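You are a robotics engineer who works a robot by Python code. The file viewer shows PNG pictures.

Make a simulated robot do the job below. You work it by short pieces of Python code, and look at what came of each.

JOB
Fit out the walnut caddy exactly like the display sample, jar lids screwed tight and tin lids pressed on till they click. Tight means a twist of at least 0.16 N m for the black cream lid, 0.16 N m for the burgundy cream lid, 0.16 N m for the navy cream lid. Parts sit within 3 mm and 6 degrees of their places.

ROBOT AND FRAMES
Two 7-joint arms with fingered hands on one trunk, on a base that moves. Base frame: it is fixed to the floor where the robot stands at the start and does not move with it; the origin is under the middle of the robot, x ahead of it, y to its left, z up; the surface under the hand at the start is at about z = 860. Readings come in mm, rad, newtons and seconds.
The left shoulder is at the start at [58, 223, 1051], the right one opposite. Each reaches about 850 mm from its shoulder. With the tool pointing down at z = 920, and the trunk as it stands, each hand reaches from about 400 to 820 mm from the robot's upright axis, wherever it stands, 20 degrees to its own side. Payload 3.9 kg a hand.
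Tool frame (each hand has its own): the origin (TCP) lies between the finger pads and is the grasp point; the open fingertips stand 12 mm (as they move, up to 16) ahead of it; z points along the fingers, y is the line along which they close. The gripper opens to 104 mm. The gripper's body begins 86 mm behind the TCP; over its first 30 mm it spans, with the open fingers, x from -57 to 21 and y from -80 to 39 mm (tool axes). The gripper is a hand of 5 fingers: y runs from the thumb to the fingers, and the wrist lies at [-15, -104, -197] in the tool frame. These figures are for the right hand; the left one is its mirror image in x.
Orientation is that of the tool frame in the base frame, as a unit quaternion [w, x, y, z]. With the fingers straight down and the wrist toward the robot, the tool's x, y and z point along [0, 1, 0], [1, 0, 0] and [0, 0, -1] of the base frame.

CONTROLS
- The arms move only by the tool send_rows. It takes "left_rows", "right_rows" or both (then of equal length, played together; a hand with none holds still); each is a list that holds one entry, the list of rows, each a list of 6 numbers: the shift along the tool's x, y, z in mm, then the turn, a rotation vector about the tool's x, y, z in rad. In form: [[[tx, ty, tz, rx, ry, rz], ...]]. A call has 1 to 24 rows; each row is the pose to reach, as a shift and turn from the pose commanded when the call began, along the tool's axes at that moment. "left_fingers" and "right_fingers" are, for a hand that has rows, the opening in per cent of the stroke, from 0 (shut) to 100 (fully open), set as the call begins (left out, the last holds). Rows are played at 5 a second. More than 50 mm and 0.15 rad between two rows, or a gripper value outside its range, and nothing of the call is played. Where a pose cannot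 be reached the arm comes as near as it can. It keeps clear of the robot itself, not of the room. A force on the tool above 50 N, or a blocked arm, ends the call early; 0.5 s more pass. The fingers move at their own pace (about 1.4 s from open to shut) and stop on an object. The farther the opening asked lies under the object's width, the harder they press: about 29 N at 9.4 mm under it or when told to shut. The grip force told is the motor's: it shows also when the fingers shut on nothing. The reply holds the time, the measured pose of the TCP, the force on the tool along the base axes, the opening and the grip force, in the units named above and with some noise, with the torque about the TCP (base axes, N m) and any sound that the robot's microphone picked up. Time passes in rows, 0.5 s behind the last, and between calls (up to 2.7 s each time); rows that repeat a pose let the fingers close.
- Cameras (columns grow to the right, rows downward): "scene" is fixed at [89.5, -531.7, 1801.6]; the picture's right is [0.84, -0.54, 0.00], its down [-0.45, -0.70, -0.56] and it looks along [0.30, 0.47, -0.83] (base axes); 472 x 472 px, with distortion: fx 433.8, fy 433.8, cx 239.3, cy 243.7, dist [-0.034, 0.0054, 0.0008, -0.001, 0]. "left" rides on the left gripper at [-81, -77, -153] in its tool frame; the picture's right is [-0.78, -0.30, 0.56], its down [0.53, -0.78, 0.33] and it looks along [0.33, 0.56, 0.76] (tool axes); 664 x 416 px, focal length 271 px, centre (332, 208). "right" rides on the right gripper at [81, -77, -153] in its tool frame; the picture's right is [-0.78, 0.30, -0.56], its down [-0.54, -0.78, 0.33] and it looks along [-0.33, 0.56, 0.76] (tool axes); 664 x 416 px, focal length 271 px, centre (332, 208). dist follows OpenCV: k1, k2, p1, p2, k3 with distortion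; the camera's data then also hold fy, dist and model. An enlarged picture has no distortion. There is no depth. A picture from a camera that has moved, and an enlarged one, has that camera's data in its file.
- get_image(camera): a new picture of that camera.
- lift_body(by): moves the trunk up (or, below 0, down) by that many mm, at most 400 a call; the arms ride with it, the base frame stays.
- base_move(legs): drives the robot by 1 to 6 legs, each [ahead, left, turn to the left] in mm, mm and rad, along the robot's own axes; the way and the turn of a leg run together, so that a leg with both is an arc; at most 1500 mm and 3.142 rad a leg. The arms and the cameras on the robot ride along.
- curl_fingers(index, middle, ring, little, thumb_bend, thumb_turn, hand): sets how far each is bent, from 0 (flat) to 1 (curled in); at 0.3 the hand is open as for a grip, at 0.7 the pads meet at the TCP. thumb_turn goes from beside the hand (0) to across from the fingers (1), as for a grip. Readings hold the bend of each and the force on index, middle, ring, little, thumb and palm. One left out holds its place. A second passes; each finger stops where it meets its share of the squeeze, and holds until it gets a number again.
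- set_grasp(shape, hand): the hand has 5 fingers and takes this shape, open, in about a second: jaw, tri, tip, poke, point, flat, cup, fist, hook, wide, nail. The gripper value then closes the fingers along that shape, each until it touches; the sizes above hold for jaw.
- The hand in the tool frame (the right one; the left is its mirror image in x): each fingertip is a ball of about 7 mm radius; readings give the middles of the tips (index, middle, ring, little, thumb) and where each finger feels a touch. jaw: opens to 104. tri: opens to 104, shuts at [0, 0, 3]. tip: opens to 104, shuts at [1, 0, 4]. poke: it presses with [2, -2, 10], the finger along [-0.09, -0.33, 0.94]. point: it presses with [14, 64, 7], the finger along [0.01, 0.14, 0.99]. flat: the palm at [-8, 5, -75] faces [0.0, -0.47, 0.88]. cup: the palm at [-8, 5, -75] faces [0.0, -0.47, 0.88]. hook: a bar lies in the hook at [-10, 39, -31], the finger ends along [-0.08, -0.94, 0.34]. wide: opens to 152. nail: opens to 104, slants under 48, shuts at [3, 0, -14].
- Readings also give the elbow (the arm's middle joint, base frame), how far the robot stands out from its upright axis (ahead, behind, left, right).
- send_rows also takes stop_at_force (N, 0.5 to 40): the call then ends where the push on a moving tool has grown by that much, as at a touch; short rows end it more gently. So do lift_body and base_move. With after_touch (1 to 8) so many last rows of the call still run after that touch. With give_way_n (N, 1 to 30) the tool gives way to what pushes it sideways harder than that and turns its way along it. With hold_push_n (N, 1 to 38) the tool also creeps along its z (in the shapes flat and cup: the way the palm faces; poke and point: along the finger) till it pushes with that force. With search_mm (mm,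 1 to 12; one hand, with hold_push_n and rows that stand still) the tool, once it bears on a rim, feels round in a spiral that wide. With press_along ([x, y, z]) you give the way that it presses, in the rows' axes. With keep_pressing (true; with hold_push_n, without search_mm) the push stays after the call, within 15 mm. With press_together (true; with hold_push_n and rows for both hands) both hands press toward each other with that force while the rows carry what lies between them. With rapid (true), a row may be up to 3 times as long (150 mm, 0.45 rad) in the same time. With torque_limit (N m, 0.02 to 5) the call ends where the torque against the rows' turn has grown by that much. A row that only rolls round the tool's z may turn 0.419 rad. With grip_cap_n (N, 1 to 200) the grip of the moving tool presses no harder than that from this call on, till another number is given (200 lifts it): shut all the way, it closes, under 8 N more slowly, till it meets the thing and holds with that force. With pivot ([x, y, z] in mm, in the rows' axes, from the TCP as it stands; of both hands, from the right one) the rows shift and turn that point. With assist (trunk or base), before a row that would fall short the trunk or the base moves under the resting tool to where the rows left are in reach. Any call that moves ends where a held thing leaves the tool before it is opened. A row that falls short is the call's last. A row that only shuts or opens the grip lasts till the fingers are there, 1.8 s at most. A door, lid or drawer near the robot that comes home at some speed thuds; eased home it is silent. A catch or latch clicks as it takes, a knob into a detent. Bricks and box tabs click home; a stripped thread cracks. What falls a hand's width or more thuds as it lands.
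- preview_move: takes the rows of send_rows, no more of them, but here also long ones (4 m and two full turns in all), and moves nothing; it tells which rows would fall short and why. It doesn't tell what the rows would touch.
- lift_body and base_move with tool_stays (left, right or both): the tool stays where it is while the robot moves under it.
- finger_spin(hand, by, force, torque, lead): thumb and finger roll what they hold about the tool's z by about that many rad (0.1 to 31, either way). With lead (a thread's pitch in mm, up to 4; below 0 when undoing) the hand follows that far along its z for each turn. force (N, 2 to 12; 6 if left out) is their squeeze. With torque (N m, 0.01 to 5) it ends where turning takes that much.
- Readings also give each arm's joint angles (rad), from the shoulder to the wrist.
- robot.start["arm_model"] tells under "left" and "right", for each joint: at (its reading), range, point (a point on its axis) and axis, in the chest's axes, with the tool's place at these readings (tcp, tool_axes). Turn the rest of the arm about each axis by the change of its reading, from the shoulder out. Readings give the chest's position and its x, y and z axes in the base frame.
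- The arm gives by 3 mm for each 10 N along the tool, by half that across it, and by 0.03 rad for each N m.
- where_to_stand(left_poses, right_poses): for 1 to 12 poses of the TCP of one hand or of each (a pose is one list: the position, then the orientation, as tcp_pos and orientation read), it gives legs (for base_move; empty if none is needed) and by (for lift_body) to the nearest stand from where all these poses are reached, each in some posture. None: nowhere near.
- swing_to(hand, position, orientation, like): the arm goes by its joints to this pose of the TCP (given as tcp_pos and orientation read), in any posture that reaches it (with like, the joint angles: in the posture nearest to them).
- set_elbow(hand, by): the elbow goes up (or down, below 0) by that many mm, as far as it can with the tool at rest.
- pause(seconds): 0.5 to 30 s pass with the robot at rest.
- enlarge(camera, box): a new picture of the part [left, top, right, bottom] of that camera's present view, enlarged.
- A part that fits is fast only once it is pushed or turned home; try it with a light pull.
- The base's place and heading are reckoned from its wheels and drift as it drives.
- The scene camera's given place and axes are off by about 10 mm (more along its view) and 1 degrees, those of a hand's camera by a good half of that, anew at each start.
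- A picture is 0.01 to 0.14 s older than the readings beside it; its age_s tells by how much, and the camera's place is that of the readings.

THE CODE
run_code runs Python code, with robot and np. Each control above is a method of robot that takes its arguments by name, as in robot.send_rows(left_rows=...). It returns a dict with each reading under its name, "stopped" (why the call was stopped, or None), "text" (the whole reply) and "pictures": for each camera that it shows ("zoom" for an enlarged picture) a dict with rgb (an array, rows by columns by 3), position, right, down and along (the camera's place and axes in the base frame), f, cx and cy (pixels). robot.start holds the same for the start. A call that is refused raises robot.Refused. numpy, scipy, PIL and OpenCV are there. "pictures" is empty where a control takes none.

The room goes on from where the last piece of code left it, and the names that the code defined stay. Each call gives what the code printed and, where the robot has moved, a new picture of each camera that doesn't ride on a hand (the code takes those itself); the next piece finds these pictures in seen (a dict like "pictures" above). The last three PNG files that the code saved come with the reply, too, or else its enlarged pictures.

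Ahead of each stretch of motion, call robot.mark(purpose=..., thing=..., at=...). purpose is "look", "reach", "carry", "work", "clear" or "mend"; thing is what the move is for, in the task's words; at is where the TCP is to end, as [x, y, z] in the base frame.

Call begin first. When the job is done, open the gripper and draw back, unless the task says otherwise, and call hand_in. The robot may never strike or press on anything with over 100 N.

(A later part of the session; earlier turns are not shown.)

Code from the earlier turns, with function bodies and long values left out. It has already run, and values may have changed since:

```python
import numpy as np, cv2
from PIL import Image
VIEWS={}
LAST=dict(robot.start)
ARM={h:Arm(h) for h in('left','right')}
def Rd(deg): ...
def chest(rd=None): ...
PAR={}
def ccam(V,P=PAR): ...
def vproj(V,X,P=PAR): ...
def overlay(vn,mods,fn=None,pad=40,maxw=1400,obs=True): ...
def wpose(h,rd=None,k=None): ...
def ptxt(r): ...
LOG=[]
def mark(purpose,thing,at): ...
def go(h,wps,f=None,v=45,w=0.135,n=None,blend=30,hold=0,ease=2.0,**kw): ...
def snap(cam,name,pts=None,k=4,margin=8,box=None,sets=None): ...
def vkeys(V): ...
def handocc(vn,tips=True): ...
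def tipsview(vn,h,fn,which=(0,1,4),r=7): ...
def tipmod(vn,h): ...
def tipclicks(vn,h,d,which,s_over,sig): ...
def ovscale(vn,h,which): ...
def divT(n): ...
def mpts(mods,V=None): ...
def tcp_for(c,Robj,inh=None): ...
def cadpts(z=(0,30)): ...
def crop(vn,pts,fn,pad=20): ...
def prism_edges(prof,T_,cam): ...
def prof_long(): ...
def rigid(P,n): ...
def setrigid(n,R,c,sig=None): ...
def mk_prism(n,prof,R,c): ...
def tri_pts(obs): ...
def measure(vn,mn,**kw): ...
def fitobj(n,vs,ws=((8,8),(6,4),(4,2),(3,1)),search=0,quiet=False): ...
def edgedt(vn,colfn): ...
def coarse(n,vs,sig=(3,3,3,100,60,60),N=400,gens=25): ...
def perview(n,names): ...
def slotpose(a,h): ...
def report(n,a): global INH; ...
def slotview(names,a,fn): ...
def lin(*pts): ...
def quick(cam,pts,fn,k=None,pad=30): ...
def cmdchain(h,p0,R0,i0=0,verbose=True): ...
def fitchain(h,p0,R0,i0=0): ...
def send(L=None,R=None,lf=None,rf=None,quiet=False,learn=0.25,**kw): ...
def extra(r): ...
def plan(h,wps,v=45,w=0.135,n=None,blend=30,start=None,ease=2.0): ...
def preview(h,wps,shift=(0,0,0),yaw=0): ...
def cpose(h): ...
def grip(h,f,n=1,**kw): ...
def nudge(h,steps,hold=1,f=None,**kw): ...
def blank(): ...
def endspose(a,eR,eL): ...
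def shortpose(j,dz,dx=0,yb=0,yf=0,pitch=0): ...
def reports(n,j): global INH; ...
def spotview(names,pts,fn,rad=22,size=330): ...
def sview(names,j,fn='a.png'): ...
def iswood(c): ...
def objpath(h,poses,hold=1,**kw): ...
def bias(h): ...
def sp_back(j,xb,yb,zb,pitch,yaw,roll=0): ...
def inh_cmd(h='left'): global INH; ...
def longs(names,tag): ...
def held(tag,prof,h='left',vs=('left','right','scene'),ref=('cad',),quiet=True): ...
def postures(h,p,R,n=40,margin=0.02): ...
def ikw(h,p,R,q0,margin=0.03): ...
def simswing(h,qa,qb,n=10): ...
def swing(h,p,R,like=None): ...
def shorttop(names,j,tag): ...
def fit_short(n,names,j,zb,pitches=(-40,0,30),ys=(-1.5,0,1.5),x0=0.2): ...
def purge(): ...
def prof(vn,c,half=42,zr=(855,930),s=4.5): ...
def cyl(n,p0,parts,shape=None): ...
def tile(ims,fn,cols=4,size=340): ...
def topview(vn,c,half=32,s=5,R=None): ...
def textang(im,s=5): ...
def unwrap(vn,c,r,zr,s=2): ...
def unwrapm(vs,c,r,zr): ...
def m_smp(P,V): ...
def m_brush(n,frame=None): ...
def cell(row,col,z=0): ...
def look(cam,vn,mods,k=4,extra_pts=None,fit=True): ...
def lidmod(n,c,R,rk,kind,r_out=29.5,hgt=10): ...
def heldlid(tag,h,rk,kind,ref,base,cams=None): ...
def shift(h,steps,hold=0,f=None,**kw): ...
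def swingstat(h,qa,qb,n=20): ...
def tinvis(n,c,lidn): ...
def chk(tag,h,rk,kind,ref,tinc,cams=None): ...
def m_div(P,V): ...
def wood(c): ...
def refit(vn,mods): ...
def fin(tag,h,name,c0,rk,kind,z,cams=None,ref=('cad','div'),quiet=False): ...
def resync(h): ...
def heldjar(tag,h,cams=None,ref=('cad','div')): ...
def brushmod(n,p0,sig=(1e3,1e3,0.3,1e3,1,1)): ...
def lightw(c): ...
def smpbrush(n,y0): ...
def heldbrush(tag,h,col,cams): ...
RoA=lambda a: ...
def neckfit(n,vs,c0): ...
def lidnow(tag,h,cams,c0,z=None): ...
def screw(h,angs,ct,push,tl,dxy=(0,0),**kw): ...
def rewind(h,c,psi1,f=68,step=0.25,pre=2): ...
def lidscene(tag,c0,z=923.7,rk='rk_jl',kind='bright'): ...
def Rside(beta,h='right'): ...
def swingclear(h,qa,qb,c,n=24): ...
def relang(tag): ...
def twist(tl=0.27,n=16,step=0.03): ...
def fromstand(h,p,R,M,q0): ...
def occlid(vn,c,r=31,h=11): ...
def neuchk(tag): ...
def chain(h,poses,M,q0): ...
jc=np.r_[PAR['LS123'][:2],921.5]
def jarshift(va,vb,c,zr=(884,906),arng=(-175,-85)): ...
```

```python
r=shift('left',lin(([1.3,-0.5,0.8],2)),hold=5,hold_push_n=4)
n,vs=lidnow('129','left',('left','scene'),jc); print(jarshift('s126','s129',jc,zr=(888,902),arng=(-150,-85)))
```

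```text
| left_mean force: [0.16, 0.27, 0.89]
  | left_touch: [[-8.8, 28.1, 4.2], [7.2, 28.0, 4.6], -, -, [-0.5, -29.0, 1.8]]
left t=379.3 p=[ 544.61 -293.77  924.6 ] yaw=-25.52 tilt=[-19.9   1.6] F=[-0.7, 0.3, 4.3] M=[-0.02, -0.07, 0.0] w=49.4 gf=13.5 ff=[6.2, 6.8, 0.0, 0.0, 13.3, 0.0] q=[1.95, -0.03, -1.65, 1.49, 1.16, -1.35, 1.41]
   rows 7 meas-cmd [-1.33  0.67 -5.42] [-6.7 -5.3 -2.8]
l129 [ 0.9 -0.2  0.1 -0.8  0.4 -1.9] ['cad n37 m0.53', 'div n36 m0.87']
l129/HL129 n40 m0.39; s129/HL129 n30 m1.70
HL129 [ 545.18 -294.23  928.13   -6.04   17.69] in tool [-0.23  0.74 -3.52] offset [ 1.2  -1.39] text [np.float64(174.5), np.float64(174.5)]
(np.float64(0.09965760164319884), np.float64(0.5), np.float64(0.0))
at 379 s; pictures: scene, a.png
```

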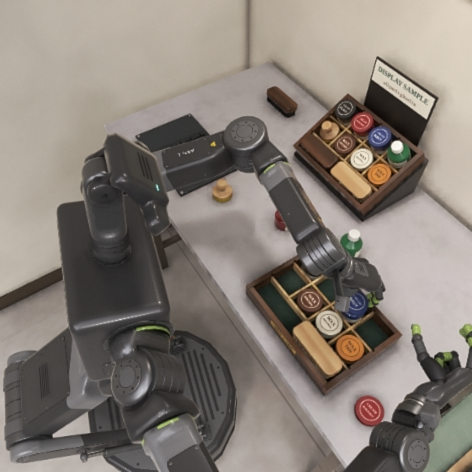

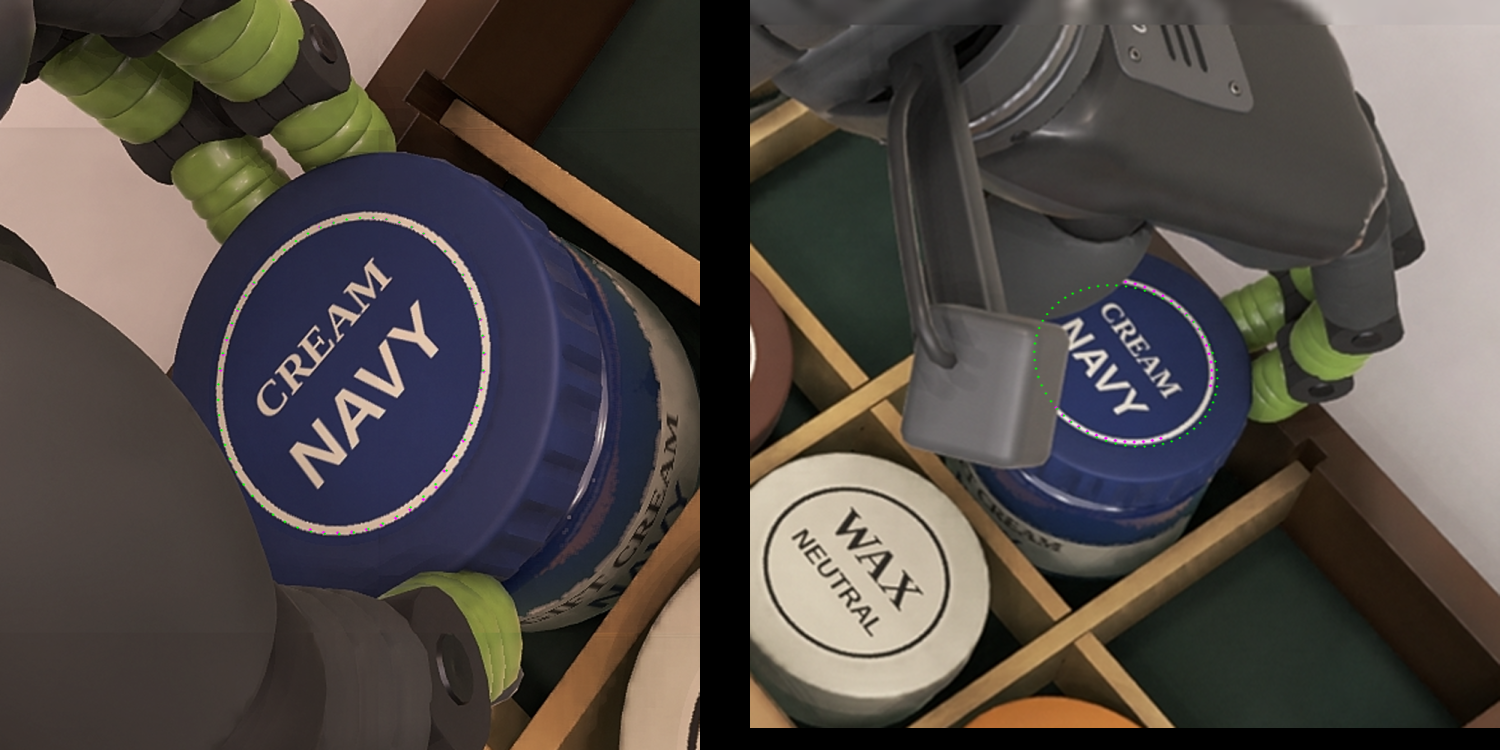

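```python
import inspect
c0=cell(0,2)
nA,imA=lidscene('n0',c0,z=927.9)
mark('work','navy cream lid',[544.6,-293.8,923.5])
angs=np.cumsum([0.06,0.12]+[0.145]*12+[0.08])
print(np.degrees(angs[-1]))
r=screw('left',angs,[0.3,-0.2,0],7,0.14)
print(r['text'][:900])
```

```text
sn0/LSn0 n40 m0.03
LSn0 [ 545.1  -292.78  927.9    -0.1     0.02] offset [0.88 0.41] text 174.5
114.59155902616465
  | left_touch: [[-7.5, 26.3, 4.4], [6.5, 27.5, 4.9], -, -, [0.5, -29.9, 2.3]]
left t=382.7 p=[ 545.21 -295.07  922.  ] yaw=-140.00 tilt=[3.4 7.2] F=[1.0, -1.5, 7.1] M=[-0.04, 0.1, 0.03] w=49.6 gf=13.0 ff=[6.4, 6.7, 0.0, 0.0, 13.5, 0.0] q=[1.71, -0.21, -1.24, 0.64, 1.93, -1.61, -1.29]
   rows 15 meas-cmd [ 1.02 -1.72 -2.33] [-8.4 -1.9 -0.9]
time: 382.7
left_tcp_pos: [545.9, -292.1, 922.0]
left_orientation: [0.0, 0.907, -0.421, -0.004]
left_force: [1.0, -1.5, 7.1]
left_ft_torque: [-0.04, 0.1, 0.03]
left_gripper_width: 49.6
left_finger_force: 13.0
left_shape: tri
left_bend: [0.51, 0.51, 1.0, 1.0, 0.51, 1.0]
left_finger forces: [6.4, 6.7, 0.0, 0.0, 13.5, 0.0]
left_fingertips: [[-9.0, 31.6, 3.7], [9.4, 31.1, 3.9], [24.9, -4.8, -65.2], [36.7, -4.3, -70.7], [-0.1, -33.7, 2.8]]
left_touch: [[-7.5, 26.3, 4.4], [6.5, 27.5, 4.9], -, -, [0.5, -29.9, 2.3]]
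left_joint angles: [1.714, -0.211, -1.236, 0.635, 1.929, -1.609, -1.29]
left_elbow: [479.6, 19.8, 1069.7]
right_tcp_pos: [567.9, -458.7, 1060.9]
right_orientation: [-0.327, 0.63, 0.324, 0.626]
right_force: [-1.2, 0.3, 0.2]
right_ft_torque: [-0.01, 0.02, 0.03]
right_gripper_width: 76.8
right_finger_force: 0.1
right_shape: tri
right_bend: [0.41, 0.41, 0.95, 0.96, 0.4, 0.99]
right_finge
at 383 s; pictures: scene, 2712_zoom.png
```

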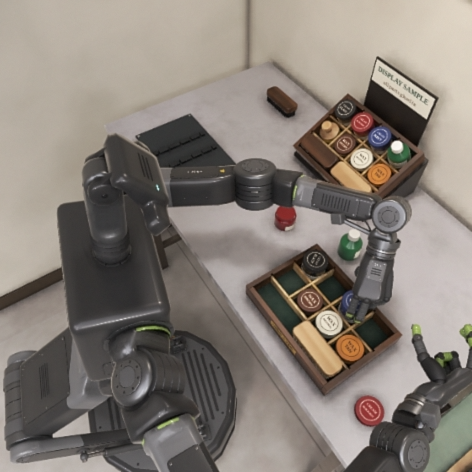

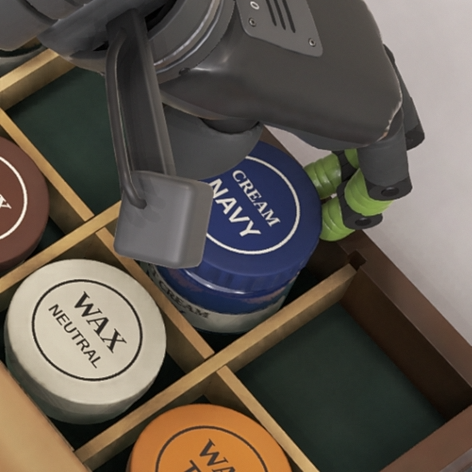

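```python
n,vs=lidnow('n1','left',('left','scene'),c0,z=926.5)
n2,imB=lidscene('n1b',c0,z=PAR[n][2])
Image.fromarray(np.concatenate([imA,imB],0)).save('b.png')
```

```text
ln1 [-0.2 -0.3  0.1  2.2  0.7  5.9] ['cad n56 m1.11', 'div n55 m1.90']
ln1/HLn1 n38 m0.50; sn1/HLn1 n25 m1.00
HLn1 [ 544.67 -292.61  925.93   19.01   21.72] in tool [-2.26 -1.16 -3.92] offset [0.46 0.58] text [np.float64(61.5), np.float64(130.0)]
sn1b/LSn1b n24 m0.04
LSn1b [ 545.37 -292.58  925.93    0.03   -0.05] offset [1.15 0.61] text 130.5
at 383 s; pictures: a.png, b.png
```

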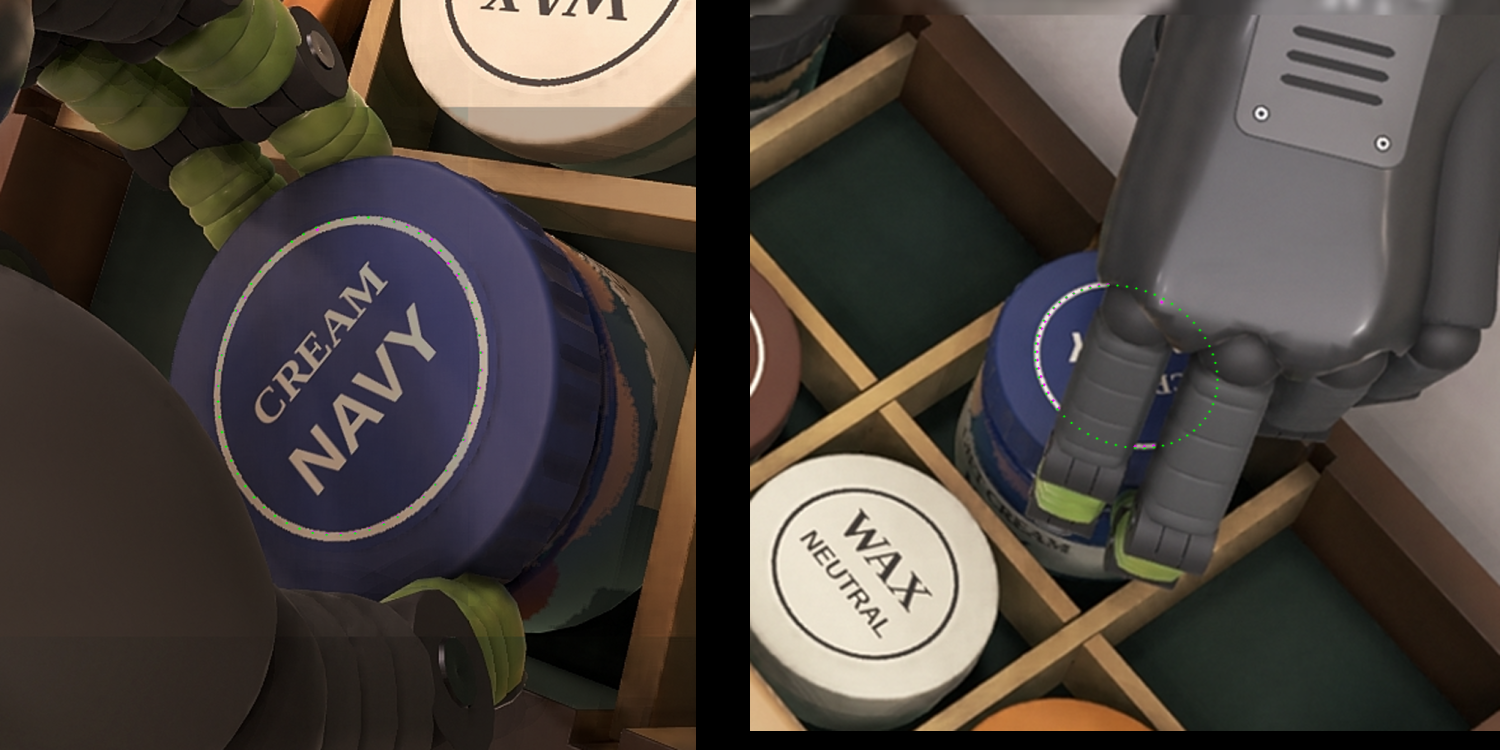

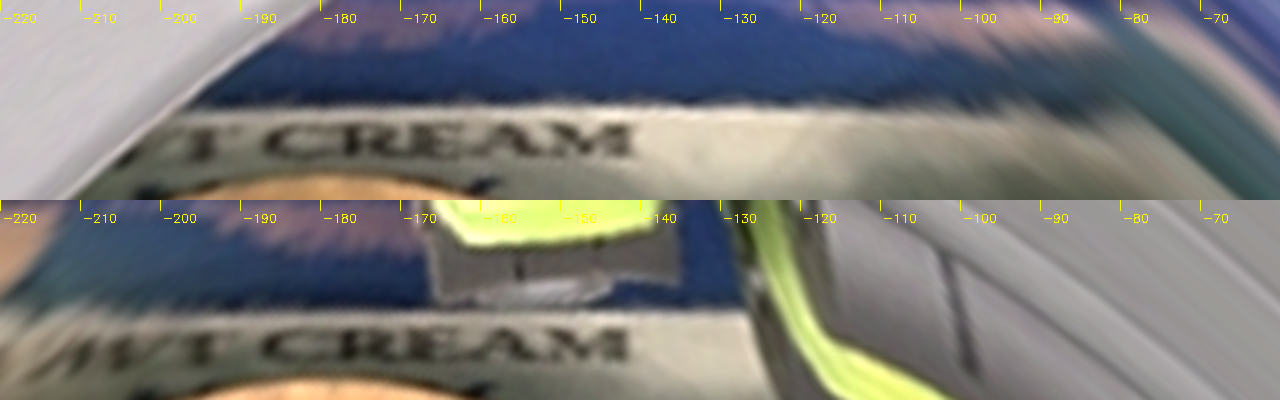

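```python
brushmod('BD',[858,414,860.3,10,0,0])
snap('scene','sbd',mpts(['BD']),k=6)
sd=fitobj('BD',['sbd'],search=15); print(PAR['BD'].round(2),sd['BD'].round(2))
print('SBD',PAR['SBD'].round(2),'SBL',PAR['SBL'].round(2),'FBL',PAR['FBL'].round(2),cell(2,0),cell(2,1))
tile([overlay('sbd',['BD'],pad=120)],'a.png',cols=1,size=800)
# how the light brush was picked
for i,(a,kw,r) in enumerate(LOG):
    p=r['left_tcp_pos']
    if abs(p[0]-708)<15 and abs(p[1]-312)<15: print(i,r['time'],p,a.get('left_fingers'),kw,r['left_gripper_width'],r['left_finger_force'],len(a['left_rows'][0]),r['left_joint angles'],r.get('left_touch'))
    if abs(p[0]-411)<6 and abs(p[1]+327)<6: print(i,r['time'],p,a.get('left_fingers'),kw,r['left_gripper_width'],r['left_finger_force'],len(a['left_rows'][0]),r['left_force'])
```

```text
sbd/BD n64 m0.28
[858.36 412.55 860.32   2.69  -0.12  -0.15] [0.28 0.38 0.3  3.43 0.97 1.  ]
SBD [-68.21  68.09 -31.     7.81   0.09   0.03] SBL [-68.64 -66.12 -31.27  -2.38   0.02  -0.14] FBL [ 412.54 -328.68  873.99   14.89    0.01   -0.01] [ 409.739 -193.652  903.823] [ 411.707 -327.638  903.823]
67 164.9 [709.9, 306.8, 954.0] 72.0 {} 75.1 0.0 16 [1.916, 0.761, -1.62, 0.613, 1.691, -1.093, -0.176] None
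Traceback (most recent call last):
  File "code223", line 9, in <module>
    if abs(p[0]-708)<15 and abs(p[1]-312)<15: print(i,r['time'],p,a.get('left_fingers'),kw,r['left_gripper_width'],r['left_finger_force'],len(a['left_rows'][0]),r['left_joint angles'],r.get('left_touch'))
                                                                                                                                              ~^^^^^^^^^^^^^
KeyError: 'left_rows'
at 383 s; pictures: a.png
```

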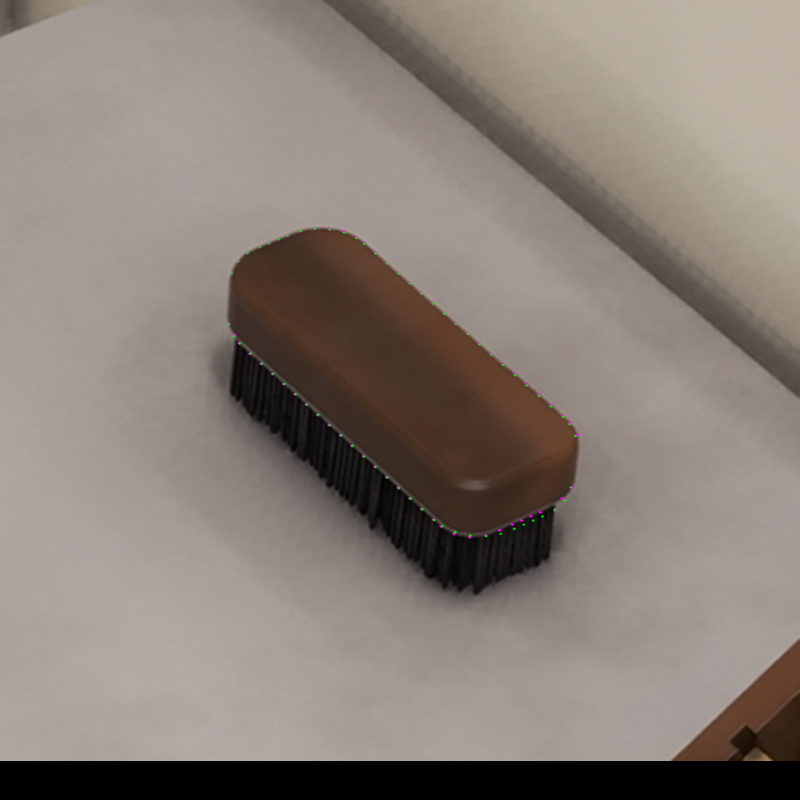

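```python
for i,(a,kw,r) in enumerate(LOG):
    if 'left_rows' not in a: continue
    p=r['left_tcp_pos']
    if abs(p[0]-708)<15 and abs(p[1]-312)<15: print(i,r['time'],p,a.get('left_fingers'),kw,r['left_gripper_width'],r['left_finger_force'],len(a['left_rows'][0]),r['left_joint angles'],r.get('left_touch'))
    if abs(p[0]-411)<6 and abs(p[1]+327)<6: print(i,r['time'],p,a.get('left_fingers'),kw,r['left_gripper_width'],r['left_finger_force'],len(a['left_rows'][0]),r['left_force'])
p,R=wpose('left')
wps=[(np.r_[p[:2],975],Rd(-135)),([600,-100,1020],Rd(-80)),([660,200,1020],Rd(-30)),([800,400,1000],Rd(0)),([858,412.5,950],Rd(0)),([858,412.5,901],Rd(0))]
print(ptxt(preview('left',wps)))
q=np.array(LAST['left_joint angles']); s=plan('left',wps,v=45,w=0.135); print(len(s))
c,Rc=chest()
for i,(pp,RR) in enumerate(s):
    q,e=ARM['left'].ik(Rc.T@(pp-c),Rc.T@RR,q,margin=0.03,it=100)
    if i%3==0 or i==len(s)-1: print(i,pp.round(0),q.round(2),round(e,4))
```

```text
67 164.9 [709.9, 306.8, 954.0] 72.0 {} 75.1 0.0 16 [1.916, 0.761, -1.62, 0.613, 1.691, -1.093, -0.176] None
91 212.4 [708.2, 310.7, 900.9] 60.0 {} 62.5 0.1 6 [1.826, 0.805, -1.607, 0.677, 1.679, -1.004, -0.15] None
92 214.5 [708.3, 310.8, 900.9] 0.0 {'grip_cap_n': 14} 38.1 14.0 4 [1.826, 0.805, -1.607, 0.677, 1.679, -1.004, -0.15] [[-9.0, 21.3, 4.0], [8.7, 21.5, 4.1], None, None, [-0.8, -23.4, 2.5]]
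93 220.0 [412.0, -328.6, 948.2] None {} 37.9 14.1 21 [0.2, -0.1, -0.9]
94 222.2 [411.8, -327.0, 914.5] None {'stop_at_force': 2.5} 37.8 14.1 7 [-0.1, -0.3, 0.8]
95 223.9 [413.2, -327.9, 916.2] 64.0 {} 66.8 0.0 2 [-0.9, 0.1, 0.3]
every row is in reach
25
0 [ 546. -292.  931.] [ 1.73 -0.22 -1.23  0.62  1.93 -1.61 -1.27] 0.0003
3 [ 561. -238.  987.] [ 1.77  0.09 -1.21  1.08  1.91 -1.47 -0.8 ] 0.0002
6 [ 584. -156. 1006.] [ 1.79  0.41 -1.22  1.44  1.82 -1.34 -0.36] 0.0
9 [ 608.  -58. 1020.] [ 1.83  0.71 -1.24  1.69  1.71 -1.31 -0.  ] 0.0001
12 [ 634.   74. 1020.] [ 1.85  1.04 -1.24  1.82  1.64 -1.34  0.18] 0.0
15 [ 663.  206. 1019.] [ 1.85  1.28 -1.24  1.79  1.55 -1.38  0.26] 0.0
18 [ 738.  317. 1009.] [ 1.84  1.27 -1.27  1.43  1.43 -1.35  0.18] 0.0001
21 [823. 409. 978.] [ 1.82  1.07 -1.29  0.84  1.35 -1.23  0.01] 0.0005
24 [856. 417. 901.] [ 1.69  0.95 -1.28  0.59  1.42 -1.06 -0.14] 0.0004
at 383 s; pictures: scene
```

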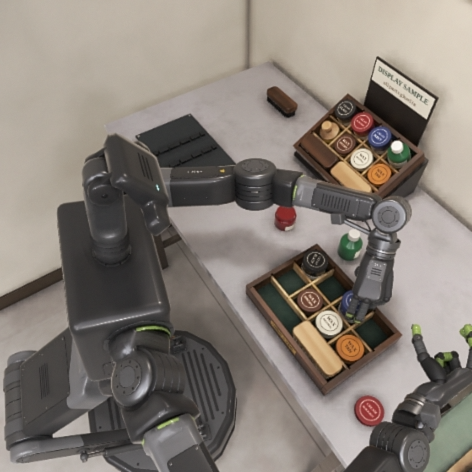

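```python
p,R=wpose('left')
mark('clear','navy cream lid',[545,-293,955])
r=shift('left',lin(([0,0,1.5],1),([0,0,2],1),([0,0,12],1),([0,2,36],1)),f=64)
B=PAR['BD']; gp=np.array([B[0]+0.3,B[1],901.0]); Rg=Rd(np.degrees(B[3]/1000))
mark('reach','dark brush',gp)
wps=[([560,-240,1000],Rd(-115)),([600,-80,1020],Rd(-75)),([665,200,1015],Rd(-28)),([815,400,985],Rd(-2)),(gp+[0,0,45],Rg),(gp,Rg)]
s=plan('left',wps,v=49,w=0.145,ease=1.6); print(len(s))
r=go('left',wps,v=49,w=0.145,ease=1.6,learn=0)
```

```text
left t=384.0 p=[ 545.32 -290.37  955.1 ] yaw=-140.15 tilt=[9.7 6.5] F=[-0.2, 0.4, -0.9] M=[-0.02, -0.02, 0.0] w=67.3 gf=0.1 ff=[0.0, 0.0, 0.0, 0.0, 0.1, 0.0] q=[1.84, -0.21, -1.38, 0.6, 2.13, -1.61, -1.3]
   rows 4 meas-cmd [ 0.26  2.48 -0.77] [-2.1 -2.6 -3.6]
23
left t=389.6 p=[861.12 413.71 899.5 ] yaw=-0.12 tilt=[-4.2  1.4] F=[-1.0, 0.2, 0.3] M=[0.01, 0.0, -0.02] w=66.7 gf=0.0 ff=[0.0, 0.0, 0.0, 0.0, 0.1, 0.0] q=[1.83, 0.94, -1.64, 0.56, 1.69, -0.99, -0.15]
   rows 23 meas-cmd [ 2.46  1.17 -1.5 ] [-4.2  1.4 -4.8]
at 390 s; pictures: scene
```

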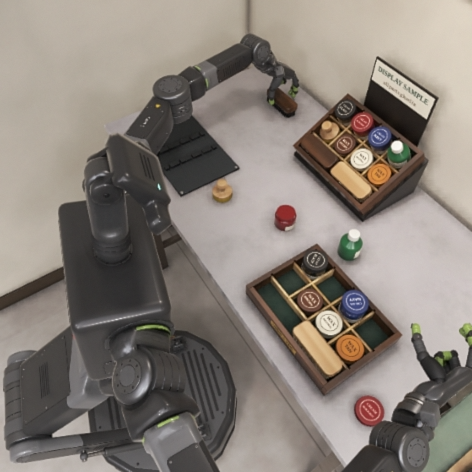

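```python
snap('left','lbd',mpts(['BD']),k=4); handocc('lbd')
brushmod('BD2',PAR['BD'].copy())
sd=fitobj('BD2',['lbd'],search=15); p,R=wpose('left'); print(PAR['BD2'].round(2),sd['BD2'].round(2),'in tool',(R.T@(PAR['BD2'][:3]-p)).round(2))
n2,imB=lidscene('n2',cell(0,2),z=926.4)
tile([overlay('lbd',['BD2'],pad=120),overlay('sn2',[n2],pad=150)],'a.png',cols=2,size=750)
```

```text
lbd/BD2 n33 m0.24
[858.64 413.65 860.67   4.14  -0.29  -0.2 ] [0.09 0.07 0.18 1.76 0.99 1.  ] in tool [ 0.09 -2.43 38.84]
sn2/LSn2 n60 m0.03
LSn2 [ 545.29 -292.6   926.4     0.03    0.05] offset [1.07 0.59] text 61.0
at 390 s; pictures: a.png
```

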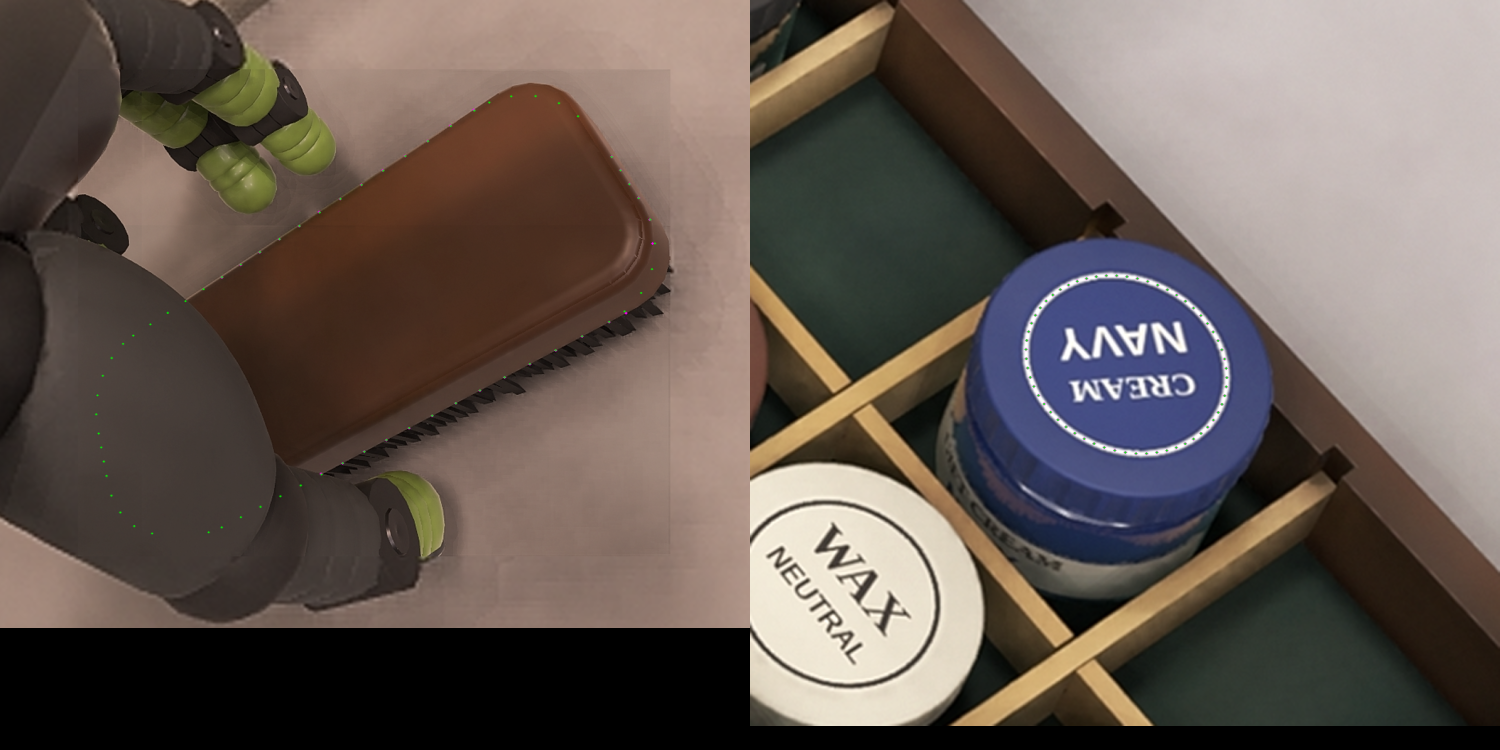

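```python
r=shift('left',lin(([-1.5,0,1.0,0,0,4],1)),hold=3,f=0,grip_cap_n=14)
p,R=wpose('left')
snap('left','lbd2',mpts(['BD']),k=4); handocc('lbd2')
brushmod('BD3',PAR['BD2'].copy())
sd=fitobj('BD3',['lbd2'],search=15); print(PAR['BD3'].round(2),sd['BD3'].round(2),'in tool',(R.T@(PAR['BD3'][:3]-p)).round(2))
snap('scene','sbd2',mpts(['BD']),k=6); brushmod('BD4',PAR['BD'].copy()); sd=fitobj('BD4',['sbd2'],search=15); print(PAR['BD4'].round(2),sd['BD4'].round(2))
tile([overlay('lbd2',['BD3'],pad=120),overlay('sbd2',['BD4'],pad=150)],'a.png',cols=2,size=750)
```

```text
| left_touch: [[-8.7, 19.8, 3.5], [8.9, 19.4, 3.5], -, -, [-0.6, -26.6, 3.1]]
left t=390.9 p=[860.22 413.42 900.2 ] yaw=-0.12 tilt=[-4.2  1.4] F=[1.1, -0.2, 0.4] M=[0.02, -0.01, -0.04] w=42.0 gf=12.1 ff=[0.3, 1.0, 0.0, 0.0, 1.1, 0.0] q=[1.83, 0.96, -1.64, 0.59, 1.68, -0.99, -0.13]
   rows 4 meas-cmd [ 3.06  0.88 -1.8 ] [-4.2  1.4 -8.8]
lbd2/BD3 n22 m0.15
[858.07 414.25 860.77   3.27  -0.38  -0.21] [0.13 0.08 0.21 2.83 1.   1.  ] in tool [ 1.   -2.1  39.43]
sbd2/BD4 n55 m0.41
[857.51 412.4  860.33   0.66  -0.22  -0.25] [0.28 0.42 0.3  3.64 0.98 1.  ]
at 391 s; pictures: scene, a.png
```

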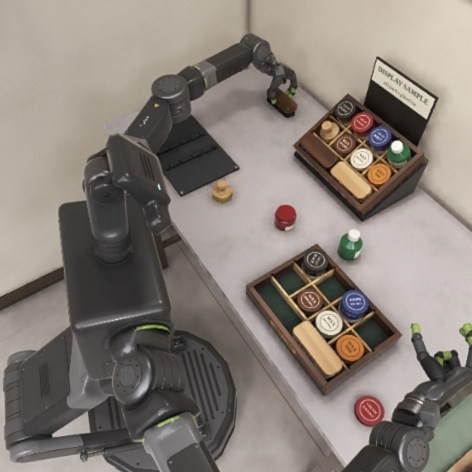

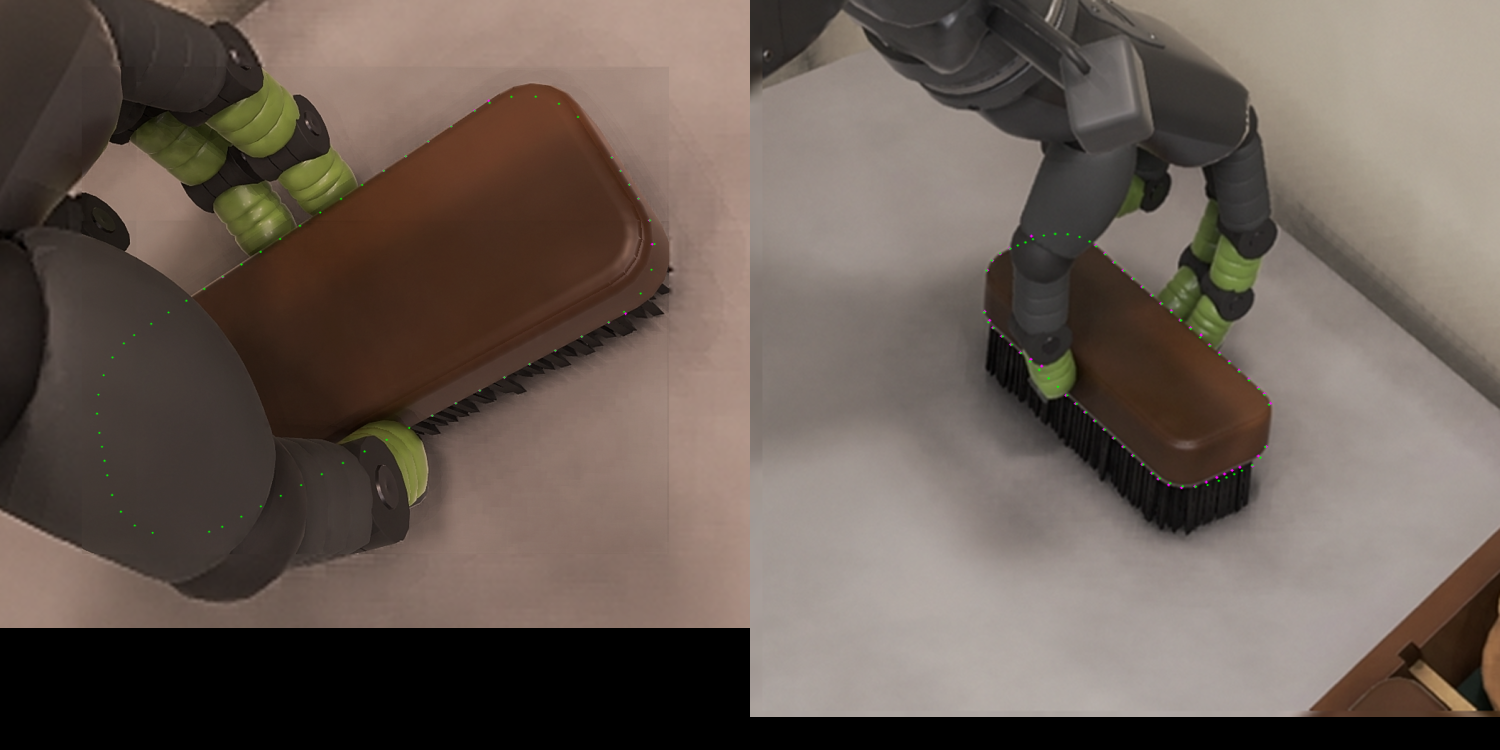

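```python
a=robot.enlarge(camera='scene',box=[312,312,472,472])['pictures']['zoom']['rgb']
b=robot.get_image(camera='right')['pictures']['right']['rgb']
Image.fromarray(a).save('a.png'); Image.fromarray(b).save('b.png')
Image.fromarray(robot.start['pictures']['scene']['rgb']).resize((944,944)).save('c.png')
print(robot.start['stands out'] if 'stands out' in robot.start else None, LAST['stands out'])
```

```text
[642.0, 424.0, 373.0, 553.0] [699.0, 421.0, 684.0, 609.0]
at 391 s; pictures: a.png, b.png, c.png
```

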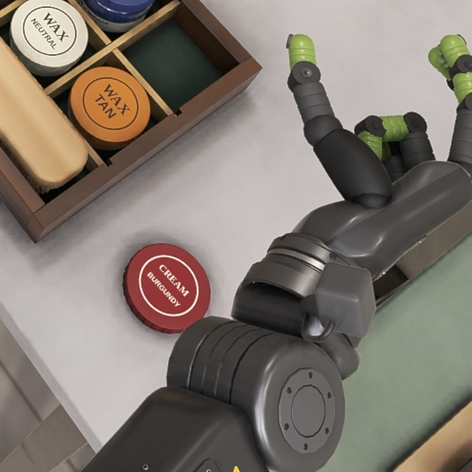

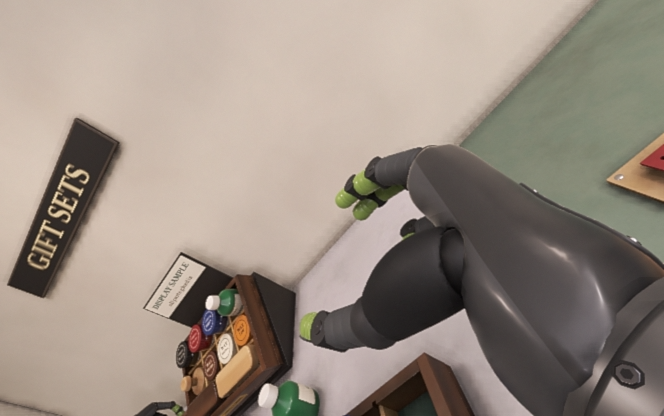

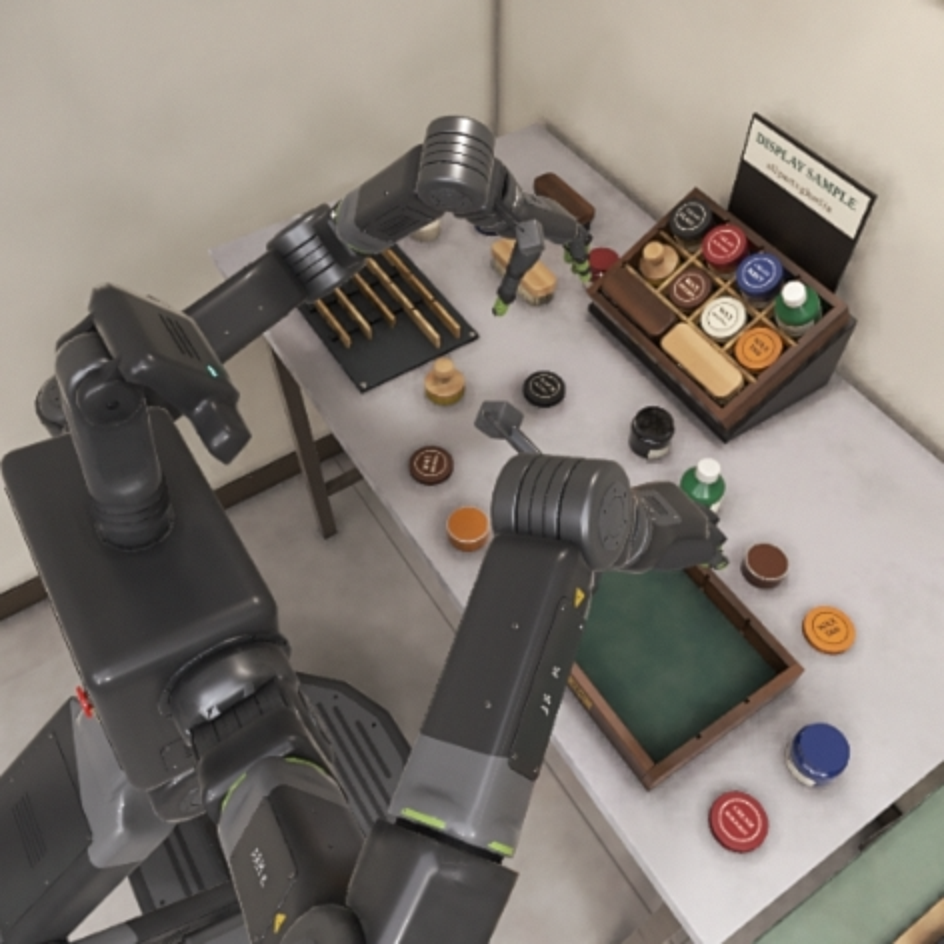

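```python
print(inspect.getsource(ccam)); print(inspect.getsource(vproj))
snap('right','rw',None,k=2); snap('scene','sw',None,k=3)
Image.fromarray(VIEWS['rw']['rgb']).save('a.png'); Image.fromarray(VIEWS['sw']['rgb']).save('b.png')
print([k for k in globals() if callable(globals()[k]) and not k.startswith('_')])
```

```text
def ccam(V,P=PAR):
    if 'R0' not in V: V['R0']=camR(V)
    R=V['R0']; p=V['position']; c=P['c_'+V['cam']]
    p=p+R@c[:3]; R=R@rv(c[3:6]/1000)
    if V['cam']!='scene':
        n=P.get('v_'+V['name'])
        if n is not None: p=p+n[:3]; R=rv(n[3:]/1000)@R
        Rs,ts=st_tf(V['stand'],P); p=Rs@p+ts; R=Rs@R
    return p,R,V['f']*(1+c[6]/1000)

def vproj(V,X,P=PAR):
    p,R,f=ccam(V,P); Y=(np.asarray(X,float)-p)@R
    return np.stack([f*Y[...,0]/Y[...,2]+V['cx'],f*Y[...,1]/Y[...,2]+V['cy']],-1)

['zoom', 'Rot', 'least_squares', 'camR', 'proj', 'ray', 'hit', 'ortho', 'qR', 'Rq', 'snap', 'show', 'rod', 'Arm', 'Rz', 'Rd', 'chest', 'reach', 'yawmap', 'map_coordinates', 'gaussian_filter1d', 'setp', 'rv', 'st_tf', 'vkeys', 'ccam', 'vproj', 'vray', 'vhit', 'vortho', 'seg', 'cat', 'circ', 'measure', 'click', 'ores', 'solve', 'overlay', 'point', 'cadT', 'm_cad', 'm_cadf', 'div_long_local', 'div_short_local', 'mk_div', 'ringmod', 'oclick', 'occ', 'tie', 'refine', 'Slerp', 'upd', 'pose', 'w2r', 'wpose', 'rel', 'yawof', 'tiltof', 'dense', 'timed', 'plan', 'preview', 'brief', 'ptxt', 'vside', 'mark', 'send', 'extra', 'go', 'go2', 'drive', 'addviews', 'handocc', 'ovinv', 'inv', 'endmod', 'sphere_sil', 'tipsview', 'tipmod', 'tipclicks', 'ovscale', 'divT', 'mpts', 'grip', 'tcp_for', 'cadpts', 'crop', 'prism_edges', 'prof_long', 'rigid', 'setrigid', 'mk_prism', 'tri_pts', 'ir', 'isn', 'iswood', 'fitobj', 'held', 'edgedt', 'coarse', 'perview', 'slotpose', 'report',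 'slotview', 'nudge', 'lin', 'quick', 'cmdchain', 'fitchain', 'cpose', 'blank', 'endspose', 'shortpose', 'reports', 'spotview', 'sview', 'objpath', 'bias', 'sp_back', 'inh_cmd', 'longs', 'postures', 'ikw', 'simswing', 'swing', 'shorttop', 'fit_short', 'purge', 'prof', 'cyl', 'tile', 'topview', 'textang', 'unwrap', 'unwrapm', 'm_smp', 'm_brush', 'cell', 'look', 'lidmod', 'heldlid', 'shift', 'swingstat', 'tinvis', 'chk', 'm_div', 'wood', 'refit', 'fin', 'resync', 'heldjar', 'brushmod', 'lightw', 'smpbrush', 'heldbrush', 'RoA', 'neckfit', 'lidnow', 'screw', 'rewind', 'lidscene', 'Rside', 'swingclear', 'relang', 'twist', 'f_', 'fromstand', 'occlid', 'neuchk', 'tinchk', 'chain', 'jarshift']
at 391 s; pictures: a.png, b.png
```

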